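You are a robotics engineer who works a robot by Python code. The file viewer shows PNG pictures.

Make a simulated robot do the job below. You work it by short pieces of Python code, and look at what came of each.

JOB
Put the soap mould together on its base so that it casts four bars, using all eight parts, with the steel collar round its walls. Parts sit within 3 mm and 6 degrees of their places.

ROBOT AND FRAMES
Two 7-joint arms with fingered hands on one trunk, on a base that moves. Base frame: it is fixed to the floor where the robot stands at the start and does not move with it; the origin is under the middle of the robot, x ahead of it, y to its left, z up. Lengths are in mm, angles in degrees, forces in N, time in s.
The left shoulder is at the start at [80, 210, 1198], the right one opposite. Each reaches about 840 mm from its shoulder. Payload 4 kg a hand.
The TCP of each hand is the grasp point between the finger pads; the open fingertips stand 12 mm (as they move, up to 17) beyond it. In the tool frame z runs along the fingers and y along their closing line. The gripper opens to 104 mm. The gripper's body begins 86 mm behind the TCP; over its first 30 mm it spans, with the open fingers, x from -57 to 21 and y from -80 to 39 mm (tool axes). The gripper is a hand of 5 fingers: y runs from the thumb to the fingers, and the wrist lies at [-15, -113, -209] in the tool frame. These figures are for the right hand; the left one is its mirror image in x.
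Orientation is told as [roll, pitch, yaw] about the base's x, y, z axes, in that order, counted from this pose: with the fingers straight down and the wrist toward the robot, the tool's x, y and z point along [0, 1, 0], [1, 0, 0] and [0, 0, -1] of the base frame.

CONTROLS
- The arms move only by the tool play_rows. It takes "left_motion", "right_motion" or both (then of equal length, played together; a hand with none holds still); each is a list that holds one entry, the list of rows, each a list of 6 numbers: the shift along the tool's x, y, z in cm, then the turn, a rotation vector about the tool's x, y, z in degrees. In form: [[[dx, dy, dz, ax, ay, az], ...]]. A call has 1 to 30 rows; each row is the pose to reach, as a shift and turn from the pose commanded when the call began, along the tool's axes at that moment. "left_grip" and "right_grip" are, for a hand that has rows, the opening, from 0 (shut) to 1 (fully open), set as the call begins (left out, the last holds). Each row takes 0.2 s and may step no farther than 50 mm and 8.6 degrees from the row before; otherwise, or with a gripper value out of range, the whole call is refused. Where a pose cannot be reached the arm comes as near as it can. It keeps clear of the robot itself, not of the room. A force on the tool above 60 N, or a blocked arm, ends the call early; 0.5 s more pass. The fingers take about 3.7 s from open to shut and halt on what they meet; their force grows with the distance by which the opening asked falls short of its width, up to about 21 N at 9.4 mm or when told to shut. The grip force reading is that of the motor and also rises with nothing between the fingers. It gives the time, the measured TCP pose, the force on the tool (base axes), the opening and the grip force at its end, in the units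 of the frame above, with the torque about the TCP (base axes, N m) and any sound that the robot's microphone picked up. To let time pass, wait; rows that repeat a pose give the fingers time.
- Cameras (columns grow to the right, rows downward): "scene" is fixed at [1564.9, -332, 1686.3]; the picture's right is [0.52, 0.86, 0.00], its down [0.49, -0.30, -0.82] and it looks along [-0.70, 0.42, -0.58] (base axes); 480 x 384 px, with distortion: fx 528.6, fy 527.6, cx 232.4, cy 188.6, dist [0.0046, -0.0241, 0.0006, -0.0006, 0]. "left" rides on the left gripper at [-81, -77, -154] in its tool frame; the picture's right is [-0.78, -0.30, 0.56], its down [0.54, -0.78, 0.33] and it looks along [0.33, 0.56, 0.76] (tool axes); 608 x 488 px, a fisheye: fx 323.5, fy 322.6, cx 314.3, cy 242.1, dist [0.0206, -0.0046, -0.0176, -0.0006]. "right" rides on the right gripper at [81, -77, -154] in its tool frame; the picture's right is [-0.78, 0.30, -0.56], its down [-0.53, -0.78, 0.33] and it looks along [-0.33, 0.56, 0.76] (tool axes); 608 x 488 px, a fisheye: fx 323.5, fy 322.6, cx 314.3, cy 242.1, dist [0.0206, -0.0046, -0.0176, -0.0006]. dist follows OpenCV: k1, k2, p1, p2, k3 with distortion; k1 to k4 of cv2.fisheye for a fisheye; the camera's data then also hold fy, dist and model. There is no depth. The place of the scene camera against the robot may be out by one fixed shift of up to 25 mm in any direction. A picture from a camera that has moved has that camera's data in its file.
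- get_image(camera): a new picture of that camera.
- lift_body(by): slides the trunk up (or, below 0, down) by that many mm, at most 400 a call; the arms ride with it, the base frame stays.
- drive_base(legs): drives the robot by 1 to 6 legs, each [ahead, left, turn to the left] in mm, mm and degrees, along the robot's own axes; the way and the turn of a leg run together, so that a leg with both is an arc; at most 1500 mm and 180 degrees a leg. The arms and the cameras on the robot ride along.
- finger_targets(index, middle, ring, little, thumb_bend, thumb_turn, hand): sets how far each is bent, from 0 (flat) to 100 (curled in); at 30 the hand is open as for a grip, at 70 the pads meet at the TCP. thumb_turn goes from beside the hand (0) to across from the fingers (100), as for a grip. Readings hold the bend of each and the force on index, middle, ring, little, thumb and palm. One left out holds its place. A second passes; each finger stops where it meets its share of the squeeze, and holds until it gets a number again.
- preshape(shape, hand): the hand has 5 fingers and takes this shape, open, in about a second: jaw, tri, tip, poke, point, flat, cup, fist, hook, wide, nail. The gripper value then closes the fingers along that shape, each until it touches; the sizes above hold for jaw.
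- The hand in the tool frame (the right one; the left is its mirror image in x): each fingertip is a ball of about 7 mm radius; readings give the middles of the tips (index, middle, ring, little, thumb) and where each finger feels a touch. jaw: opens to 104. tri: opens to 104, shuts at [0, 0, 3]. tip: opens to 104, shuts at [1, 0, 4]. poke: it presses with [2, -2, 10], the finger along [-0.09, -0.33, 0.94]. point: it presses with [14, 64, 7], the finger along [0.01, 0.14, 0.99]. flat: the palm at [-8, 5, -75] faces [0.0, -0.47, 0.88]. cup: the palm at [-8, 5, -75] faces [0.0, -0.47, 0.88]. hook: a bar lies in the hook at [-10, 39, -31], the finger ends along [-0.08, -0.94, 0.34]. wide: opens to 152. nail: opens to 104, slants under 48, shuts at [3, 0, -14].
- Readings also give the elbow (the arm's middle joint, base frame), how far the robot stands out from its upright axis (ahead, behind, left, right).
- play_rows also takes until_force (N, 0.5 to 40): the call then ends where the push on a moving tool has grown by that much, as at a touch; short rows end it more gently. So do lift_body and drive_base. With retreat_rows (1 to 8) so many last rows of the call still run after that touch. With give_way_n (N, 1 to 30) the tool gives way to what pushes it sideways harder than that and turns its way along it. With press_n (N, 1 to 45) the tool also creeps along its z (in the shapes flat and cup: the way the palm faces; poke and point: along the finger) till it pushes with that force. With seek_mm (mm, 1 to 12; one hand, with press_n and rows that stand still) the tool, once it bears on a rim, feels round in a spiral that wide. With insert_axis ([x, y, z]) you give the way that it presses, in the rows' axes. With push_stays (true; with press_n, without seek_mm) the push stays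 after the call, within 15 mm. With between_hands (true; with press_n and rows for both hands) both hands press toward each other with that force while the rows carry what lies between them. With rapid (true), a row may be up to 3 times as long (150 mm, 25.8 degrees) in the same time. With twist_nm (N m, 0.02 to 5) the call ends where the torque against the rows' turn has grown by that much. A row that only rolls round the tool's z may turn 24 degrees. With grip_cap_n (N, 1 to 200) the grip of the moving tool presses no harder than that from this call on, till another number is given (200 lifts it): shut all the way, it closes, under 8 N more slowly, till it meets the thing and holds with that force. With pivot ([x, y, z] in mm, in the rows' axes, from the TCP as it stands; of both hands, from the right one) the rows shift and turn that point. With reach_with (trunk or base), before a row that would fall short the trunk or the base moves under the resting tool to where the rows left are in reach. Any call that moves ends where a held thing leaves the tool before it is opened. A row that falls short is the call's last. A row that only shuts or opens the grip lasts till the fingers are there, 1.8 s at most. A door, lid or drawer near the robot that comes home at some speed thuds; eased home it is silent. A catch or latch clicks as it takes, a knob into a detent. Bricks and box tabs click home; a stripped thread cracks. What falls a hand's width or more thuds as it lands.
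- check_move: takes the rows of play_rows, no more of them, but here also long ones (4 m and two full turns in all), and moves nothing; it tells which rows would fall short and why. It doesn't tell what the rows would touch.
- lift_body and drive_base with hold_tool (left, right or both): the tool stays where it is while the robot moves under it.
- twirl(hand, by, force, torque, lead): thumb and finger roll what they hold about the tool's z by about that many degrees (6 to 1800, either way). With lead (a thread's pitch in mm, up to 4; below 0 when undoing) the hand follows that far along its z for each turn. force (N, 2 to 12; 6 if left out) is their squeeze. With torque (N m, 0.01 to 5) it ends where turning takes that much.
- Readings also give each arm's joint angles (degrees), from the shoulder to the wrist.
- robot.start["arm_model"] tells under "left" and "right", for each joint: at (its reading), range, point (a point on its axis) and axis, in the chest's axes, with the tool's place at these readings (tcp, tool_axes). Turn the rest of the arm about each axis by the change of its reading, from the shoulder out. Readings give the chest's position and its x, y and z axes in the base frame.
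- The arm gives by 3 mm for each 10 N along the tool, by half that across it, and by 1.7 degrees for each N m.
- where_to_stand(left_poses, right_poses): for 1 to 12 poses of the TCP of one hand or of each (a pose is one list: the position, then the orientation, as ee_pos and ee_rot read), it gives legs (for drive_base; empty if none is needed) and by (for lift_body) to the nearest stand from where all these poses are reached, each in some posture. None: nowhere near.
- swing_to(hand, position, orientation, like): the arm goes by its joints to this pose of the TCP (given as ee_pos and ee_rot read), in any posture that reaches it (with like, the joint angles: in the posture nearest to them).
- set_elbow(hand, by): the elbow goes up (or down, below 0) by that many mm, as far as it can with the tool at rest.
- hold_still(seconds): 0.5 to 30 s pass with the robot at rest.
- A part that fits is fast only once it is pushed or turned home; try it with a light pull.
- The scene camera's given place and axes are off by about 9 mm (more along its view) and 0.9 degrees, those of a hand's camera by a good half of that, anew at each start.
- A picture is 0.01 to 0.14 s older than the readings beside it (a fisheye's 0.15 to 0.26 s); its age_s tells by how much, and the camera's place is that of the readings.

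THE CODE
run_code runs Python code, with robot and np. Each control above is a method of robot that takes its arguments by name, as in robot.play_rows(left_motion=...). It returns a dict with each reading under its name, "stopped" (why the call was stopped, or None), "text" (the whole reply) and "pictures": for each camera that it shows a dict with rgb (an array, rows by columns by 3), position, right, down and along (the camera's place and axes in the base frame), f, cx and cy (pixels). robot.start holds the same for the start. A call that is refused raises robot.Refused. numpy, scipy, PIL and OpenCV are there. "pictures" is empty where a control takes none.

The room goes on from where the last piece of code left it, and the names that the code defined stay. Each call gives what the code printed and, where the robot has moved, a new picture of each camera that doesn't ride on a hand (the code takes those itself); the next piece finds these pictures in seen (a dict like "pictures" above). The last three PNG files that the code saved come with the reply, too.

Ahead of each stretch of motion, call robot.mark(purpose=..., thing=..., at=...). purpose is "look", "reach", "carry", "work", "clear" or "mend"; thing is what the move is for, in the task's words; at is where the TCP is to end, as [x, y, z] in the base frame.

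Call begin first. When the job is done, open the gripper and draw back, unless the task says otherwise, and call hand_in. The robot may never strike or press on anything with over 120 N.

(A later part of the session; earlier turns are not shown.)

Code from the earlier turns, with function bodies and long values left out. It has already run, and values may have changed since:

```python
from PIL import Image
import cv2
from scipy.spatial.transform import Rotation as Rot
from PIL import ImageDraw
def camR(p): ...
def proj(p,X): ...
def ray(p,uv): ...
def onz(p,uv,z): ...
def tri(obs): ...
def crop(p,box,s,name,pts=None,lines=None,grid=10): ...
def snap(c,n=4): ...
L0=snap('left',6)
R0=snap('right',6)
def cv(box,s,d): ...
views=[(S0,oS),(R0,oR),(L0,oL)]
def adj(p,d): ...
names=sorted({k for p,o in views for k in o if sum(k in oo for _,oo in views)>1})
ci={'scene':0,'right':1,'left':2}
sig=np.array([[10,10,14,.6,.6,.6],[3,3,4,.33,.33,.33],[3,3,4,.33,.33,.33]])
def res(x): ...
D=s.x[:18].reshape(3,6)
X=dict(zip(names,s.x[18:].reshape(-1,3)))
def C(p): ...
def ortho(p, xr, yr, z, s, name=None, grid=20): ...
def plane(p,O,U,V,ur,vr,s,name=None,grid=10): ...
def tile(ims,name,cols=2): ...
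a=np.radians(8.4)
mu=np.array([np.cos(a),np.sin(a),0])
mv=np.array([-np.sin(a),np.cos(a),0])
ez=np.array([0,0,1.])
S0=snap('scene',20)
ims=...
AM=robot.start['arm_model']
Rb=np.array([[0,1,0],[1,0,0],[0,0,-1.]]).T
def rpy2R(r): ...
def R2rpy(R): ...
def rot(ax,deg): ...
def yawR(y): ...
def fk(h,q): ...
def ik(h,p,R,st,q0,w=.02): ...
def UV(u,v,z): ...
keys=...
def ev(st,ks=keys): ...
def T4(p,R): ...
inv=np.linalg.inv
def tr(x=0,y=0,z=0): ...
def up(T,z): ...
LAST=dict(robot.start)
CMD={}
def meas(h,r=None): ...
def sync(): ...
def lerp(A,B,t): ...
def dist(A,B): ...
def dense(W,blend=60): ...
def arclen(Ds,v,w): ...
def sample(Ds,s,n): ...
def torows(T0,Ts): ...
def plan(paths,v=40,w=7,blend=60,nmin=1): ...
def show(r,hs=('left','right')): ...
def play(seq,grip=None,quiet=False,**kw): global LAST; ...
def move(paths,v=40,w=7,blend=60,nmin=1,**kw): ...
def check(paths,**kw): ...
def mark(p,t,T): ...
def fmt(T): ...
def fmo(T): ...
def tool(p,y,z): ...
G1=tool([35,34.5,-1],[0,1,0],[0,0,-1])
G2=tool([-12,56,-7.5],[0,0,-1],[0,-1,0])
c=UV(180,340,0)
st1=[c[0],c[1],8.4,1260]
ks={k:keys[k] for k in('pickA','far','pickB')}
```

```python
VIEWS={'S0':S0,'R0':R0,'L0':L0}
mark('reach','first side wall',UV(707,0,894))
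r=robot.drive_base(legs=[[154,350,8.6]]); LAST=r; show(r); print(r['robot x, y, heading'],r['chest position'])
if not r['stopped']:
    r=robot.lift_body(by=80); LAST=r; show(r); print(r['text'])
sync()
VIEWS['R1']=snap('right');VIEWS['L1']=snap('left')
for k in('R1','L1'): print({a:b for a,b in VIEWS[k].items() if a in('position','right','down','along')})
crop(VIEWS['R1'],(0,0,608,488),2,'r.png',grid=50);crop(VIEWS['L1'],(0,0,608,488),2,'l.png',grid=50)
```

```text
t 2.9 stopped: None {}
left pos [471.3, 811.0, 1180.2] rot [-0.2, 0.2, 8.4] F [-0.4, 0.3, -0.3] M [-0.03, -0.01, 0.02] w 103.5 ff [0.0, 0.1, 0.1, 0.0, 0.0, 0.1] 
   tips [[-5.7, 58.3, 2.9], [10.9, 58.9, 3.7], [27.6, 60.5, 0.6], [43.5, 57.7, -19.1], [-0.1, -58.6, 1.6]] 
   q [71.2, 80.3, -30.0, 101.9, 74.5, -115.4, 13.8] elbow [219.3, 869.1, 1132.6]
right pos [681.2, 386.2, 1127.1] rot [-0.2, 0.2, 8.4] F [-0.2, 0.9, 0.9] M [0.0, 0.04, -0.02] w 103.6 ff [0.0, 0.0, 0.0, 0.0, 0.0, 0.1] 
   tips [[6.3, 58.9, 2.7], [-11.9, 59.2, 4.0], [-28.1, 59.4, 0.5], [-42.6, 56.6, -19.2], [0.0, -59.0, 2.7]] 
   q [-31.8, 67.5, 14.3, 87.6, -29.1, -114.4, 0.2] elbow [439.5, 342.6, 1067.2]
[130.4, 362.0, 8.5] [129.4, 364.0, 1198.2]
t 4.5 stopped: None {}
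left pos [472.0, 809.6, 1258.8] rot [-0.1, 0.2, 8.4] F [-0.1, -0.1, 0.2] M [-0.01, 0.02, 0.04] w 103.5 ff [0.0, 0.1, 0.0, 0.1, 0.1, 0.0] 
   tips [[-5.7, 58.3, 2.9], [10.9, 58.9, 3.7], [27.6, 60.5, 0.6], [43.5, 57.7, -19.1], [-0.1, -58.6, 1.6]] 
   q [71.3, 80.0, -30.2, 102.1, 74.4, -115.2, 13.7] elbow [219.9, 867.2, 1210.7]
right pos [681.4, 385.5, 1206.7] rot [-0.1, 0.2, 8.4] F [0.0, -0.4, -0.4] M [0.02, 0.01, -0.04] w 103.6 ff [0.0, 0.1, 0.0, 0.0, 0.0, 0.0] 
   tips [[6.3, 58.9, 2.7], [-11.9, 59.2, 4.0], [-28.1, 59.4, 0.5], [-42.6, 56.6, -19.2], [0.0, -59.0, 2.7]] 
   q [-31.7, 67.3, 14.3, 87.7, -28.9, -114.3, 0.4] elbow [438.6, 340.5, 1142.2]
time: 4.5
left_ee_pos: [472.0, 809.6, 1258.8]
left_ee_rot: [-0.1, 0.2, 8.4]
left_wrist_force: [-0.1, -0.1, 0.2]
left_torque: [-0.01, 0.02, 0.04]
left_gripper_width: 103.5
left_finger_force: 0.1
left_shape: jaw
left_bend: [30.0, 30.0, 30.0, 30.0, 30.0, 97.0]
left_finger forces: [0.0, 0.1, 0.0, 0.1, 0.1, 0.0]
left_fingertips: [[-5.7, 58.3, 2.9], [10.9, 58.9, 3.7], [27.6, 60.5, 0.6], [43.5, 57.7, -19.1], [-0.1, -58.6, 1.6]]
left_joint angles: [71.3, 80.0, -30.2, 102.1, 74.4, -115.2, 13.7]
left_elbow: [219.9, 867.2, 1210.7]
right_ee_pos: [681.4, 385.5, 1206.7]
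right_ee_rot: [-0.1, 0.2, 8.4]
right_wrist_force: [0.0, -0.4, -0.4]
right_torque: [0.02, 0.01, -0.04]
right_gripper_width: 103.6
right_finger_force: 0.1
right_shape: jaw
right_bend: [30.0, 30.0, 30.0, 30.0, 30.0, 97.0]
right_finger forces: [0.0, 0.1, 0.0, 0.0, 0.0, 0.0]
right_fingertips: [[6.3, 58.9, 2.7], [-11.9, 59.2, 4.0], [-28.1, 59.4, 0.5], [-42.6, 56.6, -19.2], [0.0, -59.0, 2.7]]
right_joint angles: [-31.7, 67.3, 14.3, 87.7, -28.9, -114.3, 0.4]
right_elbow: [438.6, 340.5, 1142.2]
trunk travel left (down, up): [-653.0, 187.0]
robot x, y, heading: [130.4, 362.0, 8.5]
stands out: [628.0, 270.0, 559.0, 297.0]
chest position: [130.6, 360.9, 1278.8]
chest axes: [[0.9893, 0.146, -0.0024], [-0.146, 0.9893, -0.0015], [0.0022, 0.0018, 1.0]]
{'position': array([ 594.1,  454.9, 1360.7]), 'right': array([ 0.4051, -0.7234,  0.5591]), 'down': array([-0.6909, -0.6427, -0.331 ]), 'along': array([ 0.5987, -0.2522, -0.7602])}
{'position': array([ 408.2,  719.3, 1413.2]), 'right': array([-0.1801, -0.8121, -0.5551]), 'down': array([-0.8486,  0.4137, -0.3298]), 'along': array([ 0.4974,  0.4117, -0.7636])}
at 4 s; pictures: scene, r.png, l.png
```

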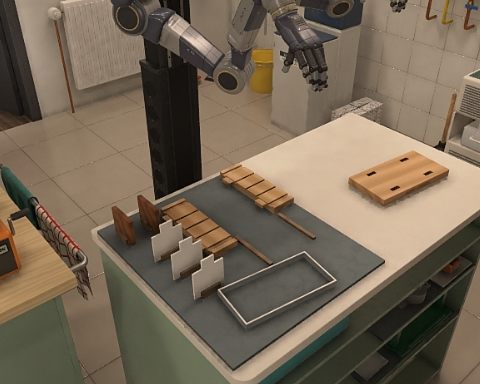

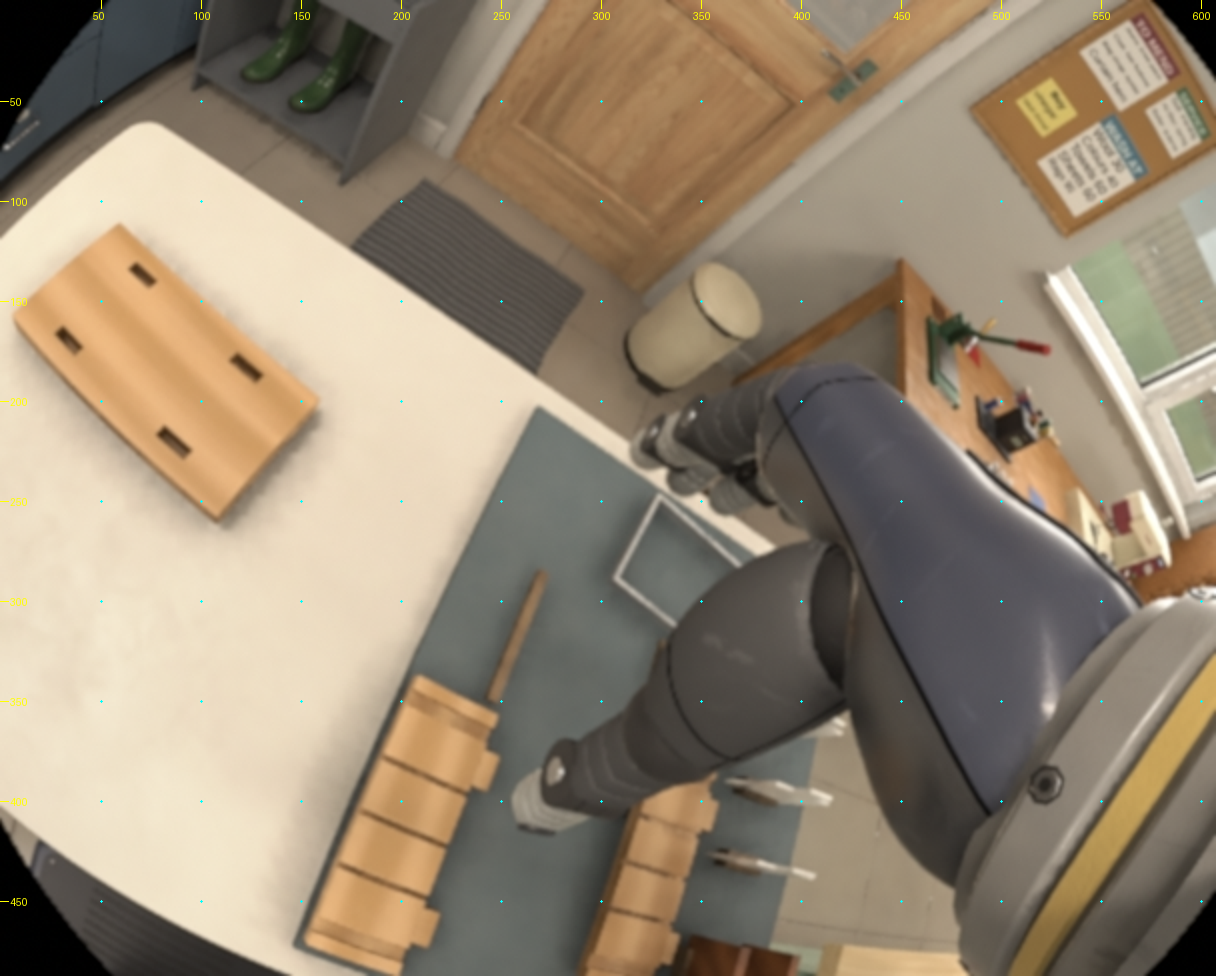

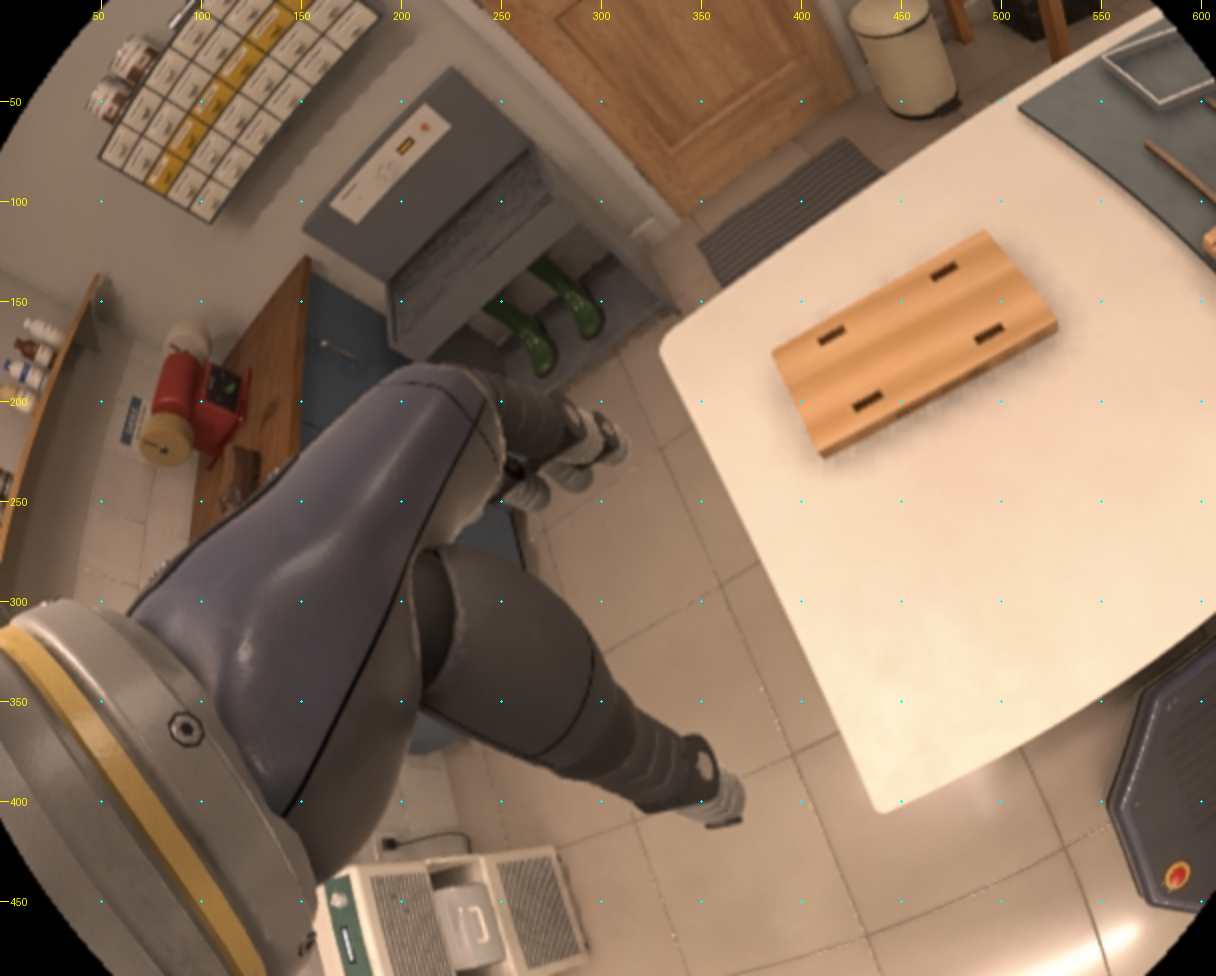

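```python
from scipy.ndimage import map_coordinates, gaussian_filter
from scipy.spatial import cKDTree
import time
PR=dict(Lh=108.2,H=69,T1=21,T2=15.3,Hs=45,gd=5,gp=41.7,gw=4,ep=90.5,ew=13,tp=65,tw=30,tl=15,t0=2.6,t1=12.6,
 bL=128,bW=64,bT=20,mp=65,mq=42.7,mw=31,mt=11, eW=77.5,eH=69,eT=12, dW=77.5,dH=74,dT=3,dw=31,dh=22, cL=113,cW=54.3,cT=4,cH=16, mU=254,mV=223,mT=3)
def B_(x0,x1,y0,y1,z0,z1): return [[min(x0,x1),min(y0,y1),min(z0,z1)],[max(x0,x1),max(y0,y1),max(z0,z1)]]
def boxes(kind,q):
    g=type('g',(),q)
    if kind=='wall':
        b=[B_(-g.Lh,g.Lh,0,g.H,-g.T2,-g.gd),B_(-g.Lh,g.Lh,0,g.Hs,-g.T1,-g.T2)]
        for s in(-1,1):
            for a0,a1 in((g.gw/2,g.gp-g.gw/2),(g.gp+g.gw/2,g.ep-g.ew/2),(g.ep+g.ew/2,g.Lh)): b.append(B_(s*a0,s*a1,0,g.H,-g.gd,0))
            b.append(B_(s*g.tp-g.tw/2,s*g.tp+g.tw/2,-g.tl,0,-g.t1,-g.t0))
    if kind=='base': # origin top centre, y long
        b=[B_(-g.mq+g.mt/2,g.mq-g.mt/2,-g.bL,g.bL,-g.bT,0)]
        for s in(-1,1):
            b.append(B_(s*(g.mq+g.mt/2),s*g.bW,-g.bL,g.bL,-g.bT,0))
            for y0,y1 in((-g.bL,-g.mp-g.mw/2),(-g.mp+g.mw/2,g.mp-g.mw/2),(g.mp+g.mw/2,g.bL)): b.append(B_(s*g.mq-g.mt/2,s*g.mq+g.mt/2,y0,y1,-g.bT,0))
    if kind=='end': b=[B_(-g.eT/2,g.eT/2,-g.eW/2,g.eW/2,0,g.eH)]
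    if kind=='div': b=[B_(-g.dT/2,g.dT/2,-g.dW/2,g.dW/2,0,g.dH),B_(-g.dT/2,g.dT/2,-g.dw/2,g.dw/2,g.dH,g.dH+g.dh)]
    if kind=='col':
        b=[]
        for s in(-1,1): b+=[B_(s*g.cW,s*(g.cW-g.cT),-g.cL,g.cL,0,g.cH),B_(-g.cW+g.cT,g.cW-g.cT,s*g.cL,s*(g.cL-g.cT),0,g.cH)]
    if kind=='mat': b=[B_(-g.mU,g.mU,-g.mV,g.mV,-g.mT,0)]
    return np.array(b,float)
def inside(b,P): return ((P[:,None]>b[None,:,0])&(P[:,None]<b[None,:,1])).all(2).any(1)
def esamples(kind,step=1.):
    b=boxes(kind,PR); I=[];F=[];A=[];N=[]
    for i,(lo,hi) in enumerate(b):
        for ax in range(3):
            o=[k for k in range(3) if k!=ax]; n=max(1,int((hi[ax]-lo[ax])/step)); t=(np.arange(n)+.5)/n
            for s0 in(0,1):
                for s1 in(0,1):
                    f=np.zeros((n,3));f[:,ax]=t;f[:,o[0]]=s0;f[:,o[1]]=s1; P=lo+f*(hi-lo); c=0
                    for d0 in(-1,1):
                        for d1 in(-1,1):
                            d=np.zeros(3);d[o[0]]=d0*.02;d[o[1]]=d1*.02;d[ax]=1e-4;c=c+inside(b,P+d)
                    m=(c==1)|(c==3); I+=[i]*m.sum();F+=list(f[m]);A+=[ax]*m.sum();N+=list(c[m])
    return np.array(I),np.array(F),np.array(A),np.array(N)
OB={} # name -> [kind, T]
def zT(p,yaw): return T4(p,rot(ez,yaw))
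OB['A']=['wall',zT([670.5,63.75,895],8.3)];OB['B']=['wall',zT([602.4,274.1,895],8.5)];OB['base']=['base',zT([752.5,676,888],2.5)]
OB['d1']=['div',zT([710,1,872.3],8.4)];OB['d2']=['div',zT([783,12.4,872.3],8.4)];OB['d3']=['div',zT([856.2,23.6,872.3],8.4)]
OB['col']=['col',zT([929,146.5,872.3],.8)]
OB['mat']=['mat',zT((X['mfp']+X['mnm'])/2,8.4)]
d=X['mfp']-X['mnm'];PR['mU']=d@mu/2;PR['mV']=d@mv/2
for k,a_,b_ in(('e1',(783,918),(693,1172)),('e2',(993,1016),(927,1264))):
    P2=[onz(C(R0),(u/4-.5,v/4+9.5),941) for u,v in(a_,b_)];print(k,np.round(P2,1));c=np.mean(P2,0);OB[k]=['end',zT([c[0],c[1],872.3],98.4)]
def ap(T,P): return P@T[:3,:3].T+T[:3,3]
def occluded(c,P,objs):
    occ=np.zeros(len(P),bool)
    for o in objs:
        kind,T=OB[o];Ti=inv(T);b=boxes(kind,PR);cl=ap(Ti,c);d=ap(Ti,P)-cl;Ln=np.linalg.norm(d,axis=1);d=d/Ln[:,None]+1e-12
        t0=(b[None,:,0]-cl)/d[:,None];t1=(b[None,:,1]-cl)/d[:,None];tn=np.minimum(t0,t1).max(2);tf=np.maximum(t0,t1).min(2)
        occ|=((tf>tn+1e-3)&(tn<Ln[:,None]-(.3 if kind!='mat' else 3))&(tn>0)).any(1)
    return occ
def mountcam(h,p):
    s=1 if h=='right' else -1; return inv(T4(p['position'],camR(p)))
MOUNT={h:inv(meas(h,robot.start))@T4(p['position'],camR(p)) for h,p in(('right',R0),('left',L0))}
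for h in MOUNT: MOUNT[h][:3,3]=[81 if h=='right' else -81,-77,-154]
def toolof(p): return T4(p['position'],camR(p))@inv(MOUNT[p['cam']])
def handmask(p):
    m=np.zeros(p['rgb'].shape[:2],np.uint8)
    if p['cam']!='scene':
        h=p['cam'];f=(lambda u,v:(int(u),int(v))) if h=='right' else (lambda u,v:(int(628.6-u),int(v)))
        cv2.fillPoly(m,[np.array([f(*x) for x in[(375,190),(405,175),(440,180),(500,228),(575,292),(640,285),(640,490),(470,490),(470,445),(430,400),(415,365),(370,390),(325,325),(355,280),(390,265),(372,235)]])],1)
        tips=np.array(p['tips']);q=proj(p,ap(toolof(p),tips))
        for i in range(4): cv2.line(m,tuple(int(x) for x in q[i]),f(385,205+8*i),1,36)
        cv2.line(m,tuple(int(x) for x in q[4]),f(375,335),1,44); mid=(q[4]*.75+.25*np.array(f(375,335)));cv2.line(m,tuple(int(x) for x in mid),f(375,335),1,70)
        yy,xx=np.mgrid[:488,:608];m[np.hypot(xx-314,yy-242)>335]=1
    for poly in p.get('polys',[]): cv2.fillPoly(m,[np.array(poly,np.int32)],1)
    return m
for k,rr in(('R0',robot.start),('L0',robot.start),('R1',LAST),('L1',LAST)): VIEWS[k]['tips']=rr[VIEWS[k]['cam']+'_fingertips']
CUR=['A','B','base','d1','d2','d3','col','mat','e1','e2']
for k in VIEWS: VIEWS[k]['objs']=list(CUR);VIEWS[k]['d']=np.zeros(6)
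def C(p): return adj(p,D[ci[p['cam']]]+p.get('d',0))
def view(name,c,n=4):
    p=snap(c,n);p['objs']=list(CUR);p['d']=np.zeros(6)
    if c!='scene': p['tips']=LAST[c+'_fingertips'];p['meas']=meas(c);p['cmd']=CMD[c].copy()
    VIEWS[name]=p;return p
def vis(p):
    q=C(p);out=[];hm=handmask(p);Hh,Ww=hm.shape
    for o in p['objs']:
        kind,T=OB[o];I,F,A,N=esamples(kind,1. if kind!='mat' else 2.);b=boxes(kind,PR);P=ap(T,b[I,0]+F*(b[I,1]-b[I,0]))
        uv=proj(q,P);t=proj(q,P+T[:3,:3].T[A]*.5)-uv;t/=np.linalg.norm(t,axis=1)[:,None]+1e-9
        ok=(uv[:,0]>5)&(uv[:,0]<Ww-6)&(uv[:,1]>5)&(uv[:,1]<Hh-6)&~occluded(q['position'],P,p['objs'])
        ok[ok]&=hm[uv[ok,1].astype(int),uv[ok,0].astype(int)]==0
        out.append((o,I[ok],F[ok],uv[ok],np.stack([-t[ok,1],t[ok,0]],1),N[ok]))
    return out
def match(p,use,rng,sep=3.,thr=3.):
    V=vis(p);allu=np.vstack([v[3] for v in V]);res=[]
    if len(allu)==0: return res
    tree=cKDTree(allu);img=p['rgb'].astype(float);ss=np.arange(-rng-.5,rng+.51,.25)
    for o,I,F,uv,n,N in V:
        if o not in use or len(I)==0: continue
        _,idx=np.unique((uv/2.5).astype(int),axis=0,return_index=True);idx=idx[N[idx]==1]
        keep=[i for i in idx if np.abs((allu[tree.query_ball_point(uv[i],max(sep,1.2*rng))]-uv[i])@n[i]).max()<.7]
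        if not keep: continue
        I,F,uv,n=I[keep],F[keep],uv[keep],n[keep];t=np.stack([n[:,1],-n[:,0]],1);pr=0
        for dt in(-1,0,1):
            G=uv[:,None]+ss[None,:,None]*n[:,None]+dt*t[:,None]
            pr=pr+cv2.remap(img.astype(np.float32),G[...,0].astype(np.float32),G[...,1].astype(np.float32),cv2.INTER_LINEAR if 0 else cv2.INTER_LANCZOS4)/3
        g=np.linalg.norm(pr[:,4:]-pr[:,:-4],axis=2);s2=ss[2:-2];k=g.argmax(1);ok=(k>0)&(k<len(s2)-1);k=np.clip(k,1,len(s2)-2);r=np.arange(len(k))
        a,b,c=g[r,k-1],g[r,k],g[r,k+1];off=s2[k]+.25*np.clip(.5*(a-c)/(a-2*b+c-1e-9),-1,1);ok&=b>thr*2
        if ok.sum(): res.append((o,I[ok],F[ok],(uv+off[:,None]*n)[ok],n[ok],np.clip(b[ok]/20,.3,1)))
    return res
def dT(T,d): return T4(T[:3,3]+d[:3],Rot.from_rotvec(np.radians(d[3:])).as_matrix()@T[:3,:3])
FLAT=[20,20,20,.01,.01,5];FREE=[20,20,20,8,8,8]
def fit(vs,free,fixed=(),pars=(),cams=False,vsig=(.4,.04),rngs=(3,2,1.5),psig=1.5,sep=3.,verbose=True):
    global D
    use=list(free)+list(fixed);fo=list(free);pars=list(pars);P0={k:PR[k] for k in pars};T0={o:OB[o][1].copy() for o in fo}
    vv=[v for v in vs if VIEWS[v]['cam']!='scene'] if vsig else []
    x=np.r_[np.zeros(6*len(fo)+len(pars)),np.ravel([VIEWS[v]['d'] for v in vv]),D.ravel() if cams else []]
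    sg=np.r_[np.ravel([free[o] for o in fo]),[psig]*len(pars),np.ravel([[vsig[0]]*3+[vsig[1]]*3 for v in vv]),sig.ravel() if cams else []]
    def setx(x):
        global D
        k=0
        for o in fo: OB[o][1]=dT(T0[o],x[k:k+6]);k+=6
        for a in pars: PR[a]=P0[a]+x[k];k+=1
        for v in vv: VIEWS[v]['d']=x[k:k+6].copy();k+=6
        if cams: D=x[k:].reshape(3,6).copy()
    for rng in rngs:
        M={v:match(VIEWS[v],use,rng,sep) for v in vs}
        def raw(x):
            setx(x);bx={k:boxes(k,PR) for k in {OB[o][0] for o in use}};r=[]
            for v in vs:
                q=C(VIEWS[v])
                for o,I,F,uv,n,w in M[v]:
                    b=bx[OB[o][0]];r.append(((proj(q,ap(OB[o][1],b[I,0]+F*(b[I,1]-b[I,0])))-uv)*n).sum(1))
            return np.concatenate(r)
        w0=np.concatenate([m[5] for v in vs for m in M[v]]);r0=raw(x);J=np.stack([(raw(x+np.eye(len(x))[i]*1e-3)-r0)/1e-3 for i in range(len(x))],1);dx=np.zeros(len(x))
        for it in range(15):
            r=r0+J@dx;sc=max(.35,rng/2*.75**it);w=w0/(1+(r/sc)**2)/.8**2
            Hs=J.T@(J*w[:,None])+np.diag(1/sg**2);dx=-np.linalg.solve(Hs,J.T@(w*r0)+x/sg**2)
        x=x+dx;r=raw(x)
    sd=np.sqrt(np.diag(inv(Hs)))
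    for v in vs: VIEWS[v]['M']=M[v]
    if verbose:
        k=0;print('n',{v:sum(len(m[1]) for m in M[v]) for v in vs},'med',np.median(np.abs(r)).round(2))
        for o in fo: print(o,fmo(OB[o][1]),'sd',sd[k:k+6].round(2));k+=6
        if pars: print(', '.join(f'{a}={PR[a]:.2f}({sd[k+i]:.2f})' for i,a in enumerate(pars)))
        for v in vv: print(v,VIEWS[v]['d'].round(2))
        if cams: print(D.round(2),'\n',sd[-18:].reshape(3,6).round(2))
def over(v,name,box=None,s=2,objs=None,grid=50,pts=False):
    p=VIEWS[v];box=box or (0,0,p['rgb'].shape[1],p['rgb'].shape[0]);im=crop(p,box,s,name,grid=grid);dr=ImageDraw.Draw(im)
    for o,I,F,uv,n,N in vis(p):
        if objs and o not in objs: continue
        for u in (uv+.5-box[:2])*s: dr.point(tuple(u),fill=(0,255,0)) if s<4 else dr.rectangle([u[0]-.5,u[1]-.5,u[0]+.5,u[1]+.5],fill=(0,255,0))
    if pts:
        for m in p.get('M',[]):
            for u in (m[3]+.5-box[:2])*s: dr.rectangle([u[0]-.5,u[1]-.5,u[0]+.5,u[1]+.5],fill=(255,0,0))
    im.save(name);return im
t=time.time()
fit(list(VIEWS),{o:FLAT for o in CUR},cams=True,pars=['mU','mV'],rngs=(3,2.5,2))
fit(list(VIEWS),{o:FLAT for o in CUR},cams=True,pars=list(PR),rngs=(2,1.5))
print(time.time()-t)
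over('R0','r.png',(0,10,320,380),4);over('R1','l.png',(0,100,430,488),3);over('S0','s.png',(90,140,460,380),4)
```

```text
e1 [[6.322e+02 1.310e+01 9.410e+02]
 [5.552e+02 1.000e-01 9.410e+02]]
e2 [[641.7 -55.2 941. ]
 [565.  -68.4 941. ]]
n {'S0': 650, 'R0': 961, 'L0': 781, 'R1': 544, 'L1': 324} med 0.15
A ([667.5, 65.4, 894.8], [0.0, -0.0, 8.0]) sd [2.05 2.12 2.35 0.01 0.01 0.14]
B ([600.6, 275.7, 895.1], [0.0, 0.0, 8.3]) sd [2.01 2.07 2.35 0.01 0.01 0.19]
base ([754.5, 681.7, 887.8], [0.0, -0.0, 2.32]) sd [2.06 2.21 2.39 0.01 0.01 0.11]
d1 ([703.3, 3.5, 872.0], [0.0, -0.0, 8.64]) sd [2.16 2.16 2.54 0.01 0.01 0.9 ]
d2 ([776.1, 14.2, 872.3], [0.0, 0.0, 8.32]) sd [2.18 2.21 2.56 0.01 0.01 1.31]
d3 ([850.4, 24.9, 871.3], [-0.0, 0.0, 6.14]) sd [2.22 2.27 2.54 0.01 0.01 1.49]
col ([925.4, 147.9, 875.1], [0.0, 0.0, 0.12]) sd [2.1  2.32 2.38 0.01 0.01 0.22]
mat ([757.1, 148.9, 871.2], [0.0, 0.0, 8.51]) sd [2.06 2.18 2.37 0.01 0.01 0.09]
e1 ([587.4, 9.7, 877.1], [0.0, 0.0, 98.53]) sd [2.09 2.08 2.36 0.01 0.01 0.35]
e2 ([598.3, -58.8, 876.3], [0.0, 0.0, 98.12]) sd [2.13 2.1  2.38 0.01 0.01 0.36]
mU=257.04(0.23), mV=221.67(0.18)
R0 [-0.02 -0.5  -0.24  0.06 -0.    0.04]
L0 [-0.48 -0.02  0.06  0.   -0.04 -0.01]
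R1 [-0.04  0.54  0.2  -0.05  0.01 -0.03]
L1 [ 0.45  0.03 -0.06 -0.01  0.04  0.02]
[[-16.27  -6.67   8.27   0.08   0.18   0.32]
 [ -3.8    1.9   -4.03   0.04   0.39   0.36]
 [ -1.5    0.47   0.39  -0.24  -0.07   0.4 ]] 
 [[3.49 3.46 2.53 0.12 0.1  0.07]
 [2.04 2.   2.35 0.07 0.07 0.07]
 [2.03 1.95 2.36 0.1  0.09 0.07]]
n {'S0': 775, 'R0': 994, 'L0': 774, 'R1': 502, 'L1': 359} med 0.12
A ([671.7, 63.1, 892.6], [0.0, 0.0, 7.98]) sd [2.28 2.17 2.42 0.01 0.01 0.13]
B ([604.3, 274.8, 892.3], [-0.0, 0.0, 8.34]) sd [2.2  2.07 2.42 0.01 0.01 0.2 ]
base ([759.0, 681.2, 886.0], [0.0, -0.0, 2.39]) sd [2.34 2.19 2.45 0.01 0.01 0.11]
d1 ([707.8, 0.8, 868.9], [-0.0, 0.0, 8.66]) sd [2.4  2.23 2.67 0.01 0.01 0.96]
d2 ([779.4, 11.5, 872.0], [0.0, 0.0, 9.45]) sd [2.41 2.27 2.56 0.01 0.01 1.15]
d3 ([857.1, 22.3, 867.9], [-0.0, 0.0, 6.92]) sd [2.56 2.33 2.74 0.01 0.01 1.28]
col ([932.0, 145.5, 872.8], [0.0, -0.0, 0.14]) sd [2.5  2.36 2.5  0.01 0.01 0.21]
mat ([761.9, 146.8, 869.2], [0.0, -0.0, 8.56]) sd [2.33 2.21 2.44 0.01 0.01 0.09]
e1 ([590.9, 7.1, 876.4], [0.0, 0.0, 98.67]) sd [2.25 2.14 2.49 0.01 0.01 0.34]
e2 ([601.5, -61.6, 876.1], [0.0, 0.0, 98.42]) sd [2.29 2.18 2.53 0.01 0.01 0.34]
Lh=109.43(0.20), H=69.73(0.25), T1=19.78(0.48), T2=15.03(0.60), Hs=45.00(1.50), gd=4.85(1.37), gp=41.70(1.50), gw=4.00(1.50), ep=91.43(0.19), ew=12.97(0.29), tp=65.40(0.38), tw=30.16(0.71), tl=14.78(0.30), t0=3.45(0.61), t1=12.23(1.25), bL=129.50(0.30), bW=64.54(0.18), bT=19.97(0.41), mp=65.00(1.50), mq=42.79(0.24), mw=31.00(1.50), mt=9.71(0.44), eW=76.97(0.48), eH=67.65(0.68), eT=11.44(0.18), dW=78.37(0.41), dH=74.00(1.50), dT=2.17(1.03), dw=32.10(0.73), dh=22.00(1.50), cL=113.36(0.45), cW=55.15(0.50), cT=3.61(1.02), cH=16.00(1.50), mU=259.46(0.41), mV=223.39(0.32), mT=1.71(0.42)
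R0 [ 0.35 -0.07 -0.26  0.03  0.01  0.02]
L0 [-0.27  0.05  0.29 -0.01 -0.04  0.  ]
R1 [-0.39  0.09  0.23 -0.02 -0.   -0.02]
L1 [ 0.24 -0.04 -0.29  0.01  0.04  0.  ]
[[-9.97  2.68 -1.68  0.31 -0.06  0.4 ]
 [-2.23  1.07 -3.27  0.13  0.56  0.37]
 [-1.87  0.23  0.44 -0.07 -0.1   0.32]] 
 [[3.43 3.27 3.28 0.09 0.09 0.07]
 [2.08 2.03 2.4  0.07 0.07 0.08]
 [2.02 1.98 2.37 0.1  0.09 0.07]]
5.299806833267212
at 4 s; pictures: r.png, l.png, s.png
```

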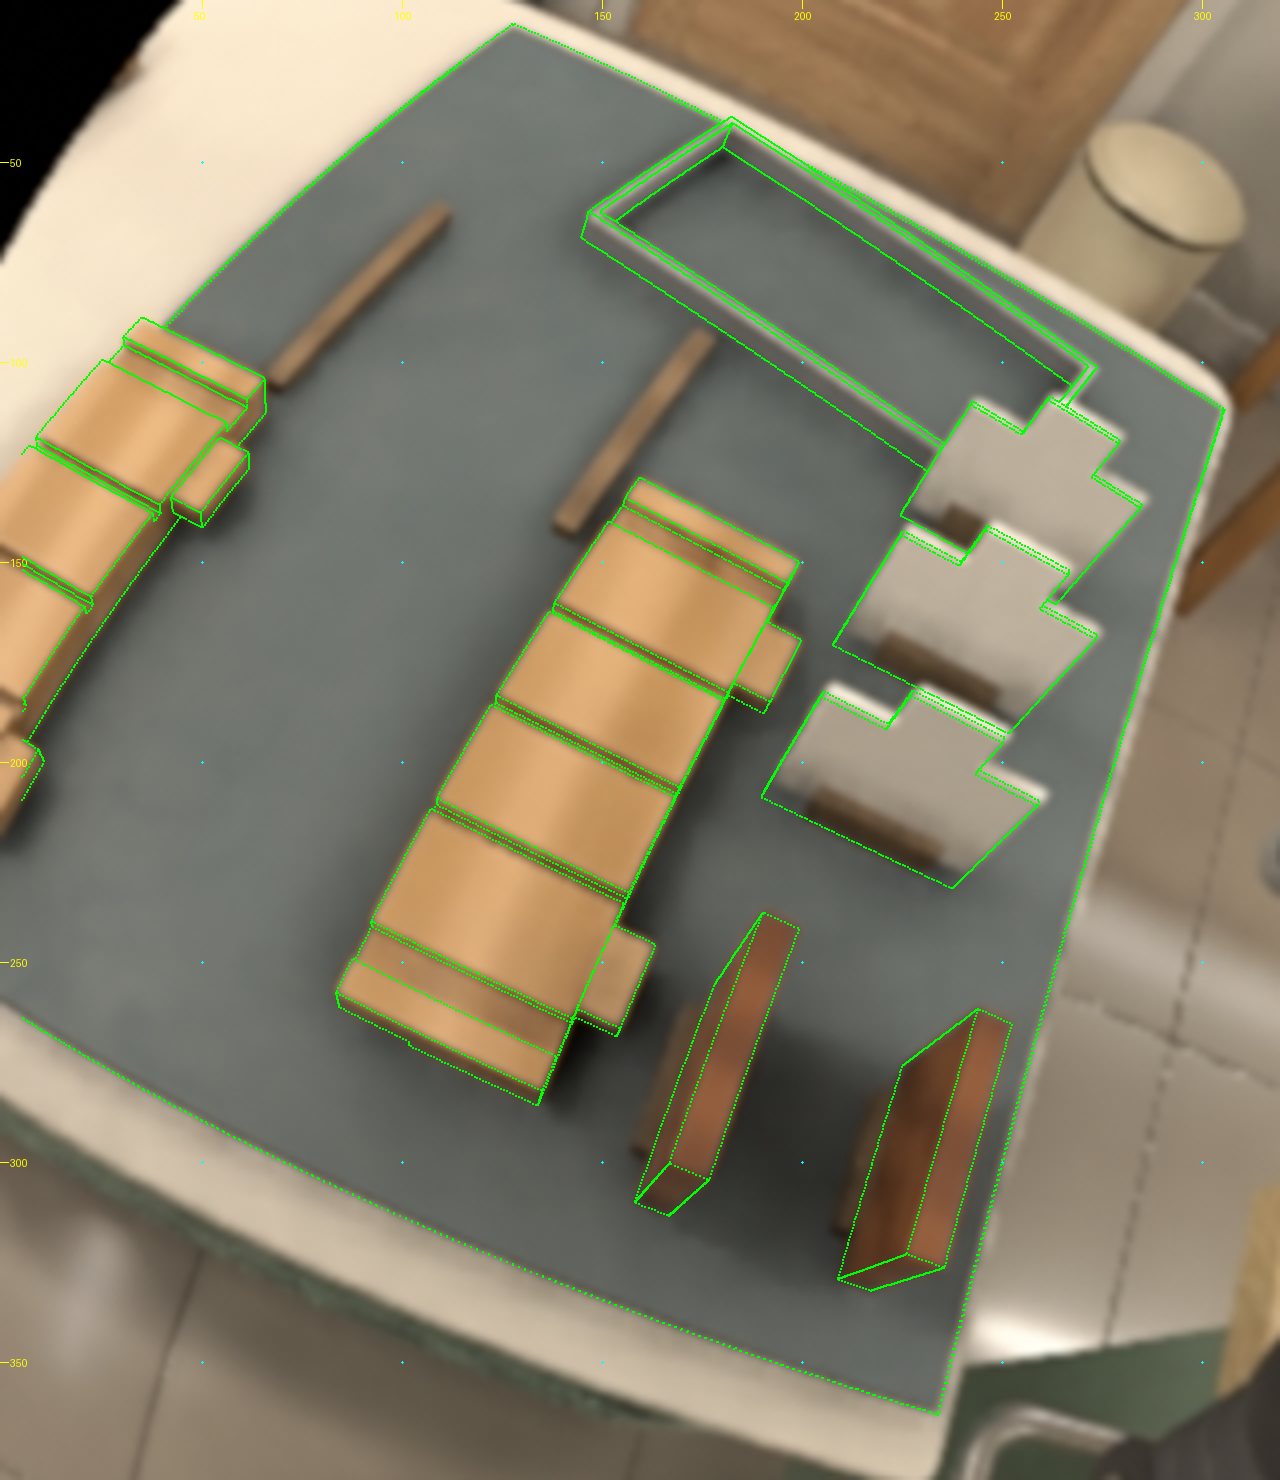

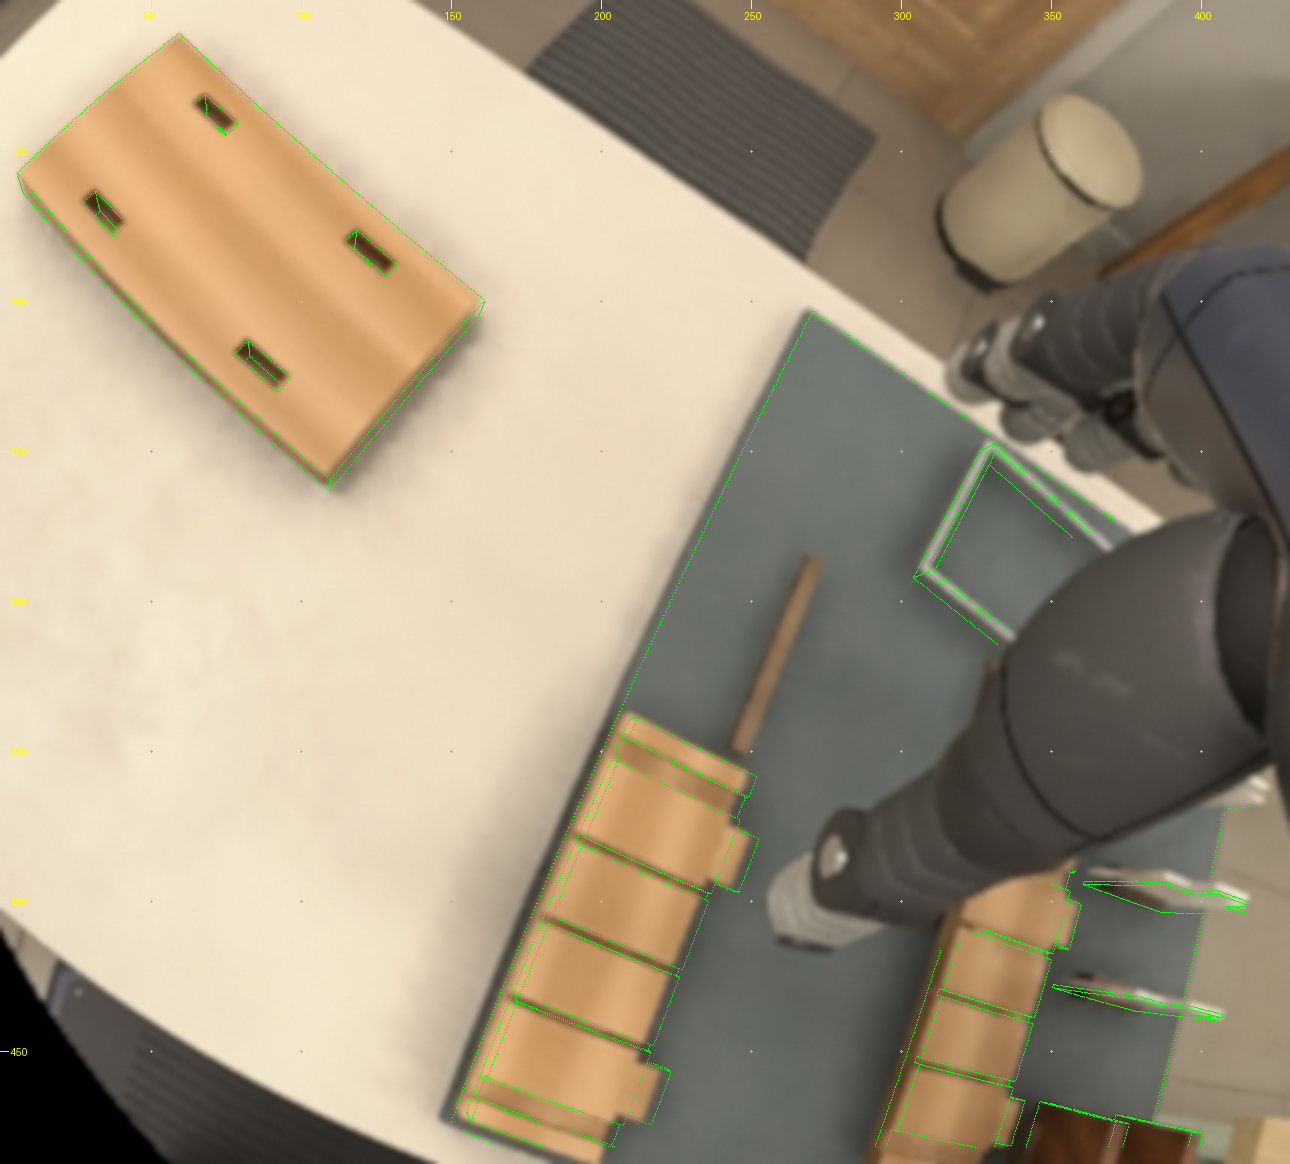

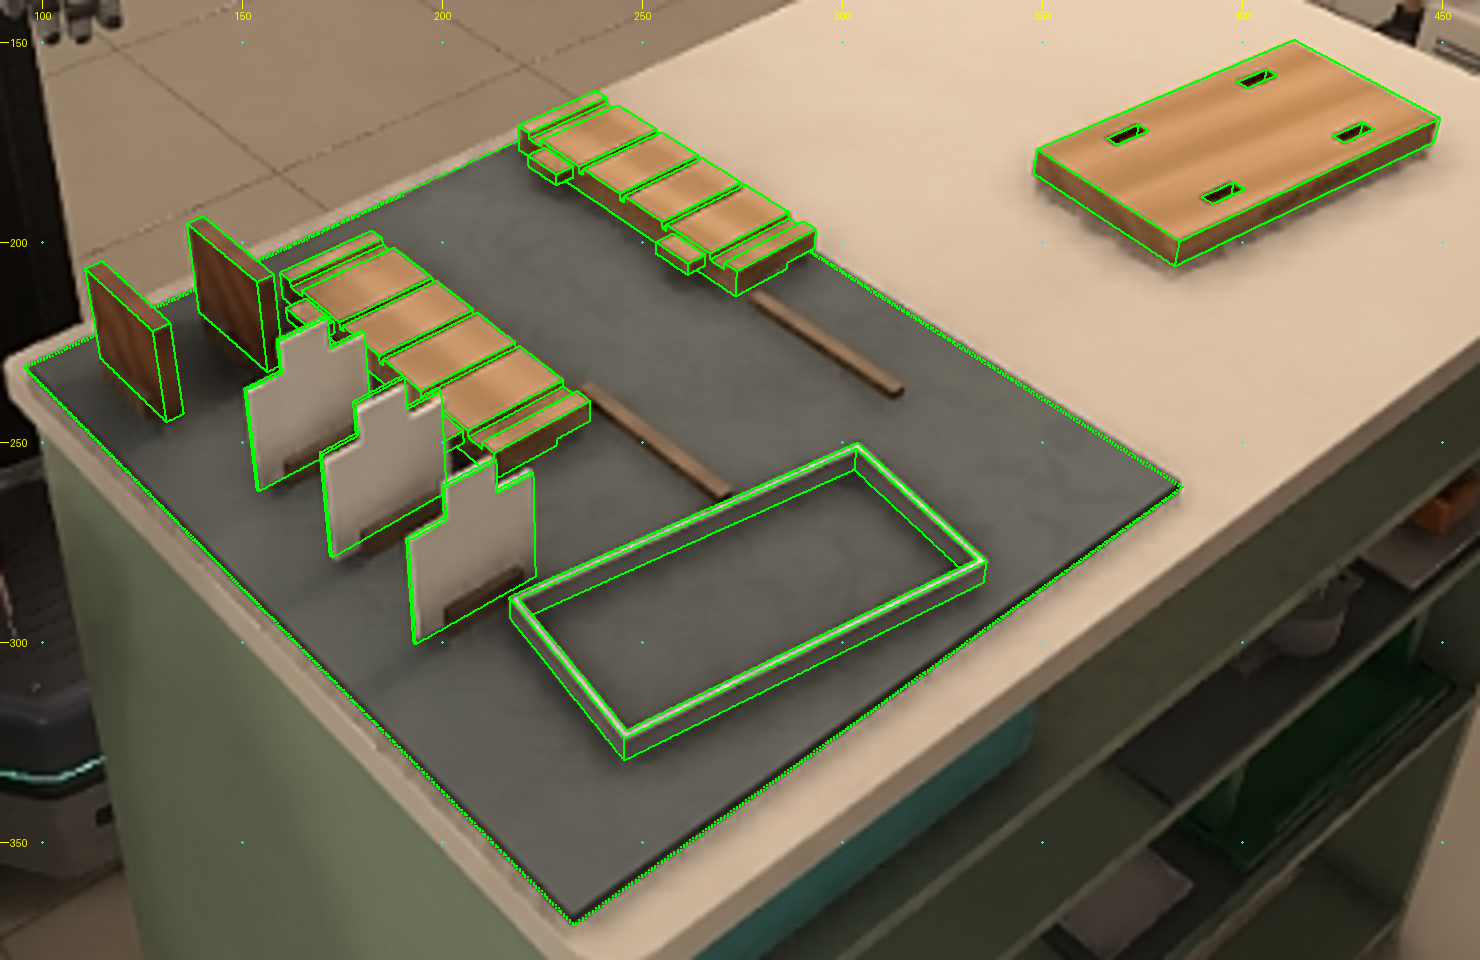

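```python
G1=tool([37,34.8,-1],[0,1,0],[0,0,-1]); G2=tool([-2,42,-10],[0,0,-1],[0,-1,0])
WH=T4([650,380,1000],rot(ez,-30)@rot([1,0,0],60))
Rh=up(OB['A'][1]@G1,110); Lw=WH@G2@tr(0,0,-110)
print(fmt(Rh),fmt(Lw),fmt(WH@G1),fmt(WH@G2))
st1=[130,362,8.4,1278]
ev(st1,{k:(h,T[:3,3],T[:3,:3]) for k,h,T in(('Rh','right',Rh),('Lw','left',Lw),('R','right',WH@G1),('L','left',WH@G2))})
r=check({'right':[Rh],'left':[Lw]})
r=robot.check_move(right_motion=[torows(CMD['right'],[Rh,OB['A'][1]@G1,Rh,WH@G1,WH@G1,WH@G1])],left_motion=[torows(CMD['left'],[Lw,Lw,Lw,Lw,WH@G2@tr(0,0,-40),WH@G2])]);print(r['text'])
```

```text
([703.5, 102.7, 1001.6], [0.0, -0.0, 98.0]) ([690.6, 454.3, 1126.6], [0.0, 30.0, 60.0]) ([691.2, 377.3, 1029.6], [0.0, -60.0, 60.0]) ([663.1, 406.7, 1031.4], [0.0, 30.0, 60.0])
stand [ 130.  362.    8. 1278.]
Rh    r [ 51.  72. -68.  50.  99. -96. -91.] 0 0 elbow [ 437.  -41. 1179.] d 526
Lw    l [   5.   98.  -86.   52.   87. -100.   98.] 0 0 elbow [ 463.  670. 1321.] d 521
R     r [-23.  16.  39.  84.  85. -68. -86.] 0 0 elbow [293. 210. 985.] d 421
L     l [  3.  87. -88.  60.  80. -93. 108.] 0 0 elbow [ 470.  658. 1265.] d 500
15 rows: every row is in reach
left fingertips at the last pose, as now bent (base frame): [[718.0, 492.0, 1097.0], [704.0, 501.0, 1096.0], [690.0, 512.0, 1099.0], [681.0, 525.0, 1117.0], [663.0, 408.0, 1157.0]]
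right fingertips at the last pose, as now bent (base frame): [[688.0, 158.0, 999.0], [705.0, 161.0, 998.0], [722.0, 164.0, 1002.0], [737.0, 164.0, 1021.0], [710.0, 43.0, 1000.0]]
every row is in reach
left fingertips at the last pose, as now bent (base frame): [[691.0, 445.0, 1002.0], [676.0, 453.0, 1001.0], [663.0, 464.0, 1004.0], [653.0, 478.0, 1022.0], [635.0, 360.0, 1061.0]]
right fingertips at the last pose, as now bent (base frame): [[700.0, 406.0, 1079.0], [716.0, 399.0, 1080.0], [729.0, 388.0, 1082.0], [733.0, 365.0, 1089.0], [676.0, 352.0, 978.0]]
at 4 s; pictures: scene
```

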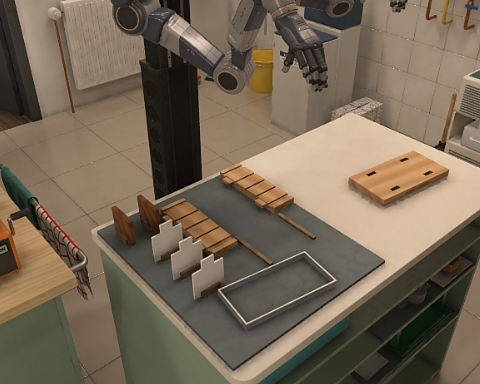

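```python
mark('reach','first side wall',OB['A'][1]@G1)
LAST=robot.preshape(shape='tri',hand='left')
r=move({'right':[Rh],'left':[Lw]},grip={'right':.81,'left':.45})
view('R2','right');view('L2','left')
for k in('R2','L2'): print(fmt(toolof(VIEWS[k])),fmt(VIEWS[k]['cmd']))
over('R2','r.png');over('L2','l.png')
```

```text
t 9.5 stopped: None {"left joints allow a turn about the tool's z of": [160.0, -30.0], "right joints allow a turn about the tool's z of": [280.0, -50.0]}
right pos [702.4, 102.6, 1001.3] rot [-0.1, -0.1, 97.8] F [-0.7, 0.8, 0.1] M [0.02, 0.02, 0.0] w 83.8 ff [0.1, 0.1, 0.0, 0.1, 0.0, 0.0] 
   tips [[5.7, 49.6, 3.9], [-11.2, 49.5, 4.2], [-27.0, 50.5, -0.1], [-42.9, 50.2, -16.1], [-0.2, -49.7, 2.1]] 
   q [2.4, 79.9, 85.3, 50.4, -54.8, -115.7, -137.3] elbow [527.7, 213.6, 1223.7]
left pos [690.1, 450.7, 1127.8] rot [0.1, 30.2, 60.0] F [0.2, 0.3, -0.1] M [-0.03, -0.01, 0.02] w 47.0 ff [0.0, 0.1, 0.0, 0.0, 0.0, 0.1] 
   tips [[-8.9, 30.0, 4.4], [9.1, 30.8, 3.9], [24.8, -7.8, -54.5], [37.3, -7.9, -61.5], [0.3, -30.6, 3.4]] 
   q [5.2, 97.7, -83.2, 52.5, 85.0, -101.0, 98.3] elbow [459.8, 668.9, 1313.9]
([702.2, 100.7, 1000.3], [-0.1, -0.1, 98.0]) ([703.5, 102.7, 1001.6], [0.0, -0.0, 98.0])
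([689.7, 451.7, 1125.9], [-0.1, 30.1, 59.9]) ([690.6, 454.3, 1126.6], [0.0, 30.0, 60.0])
at 9 s; pictures: scene, r.png, l.png
```

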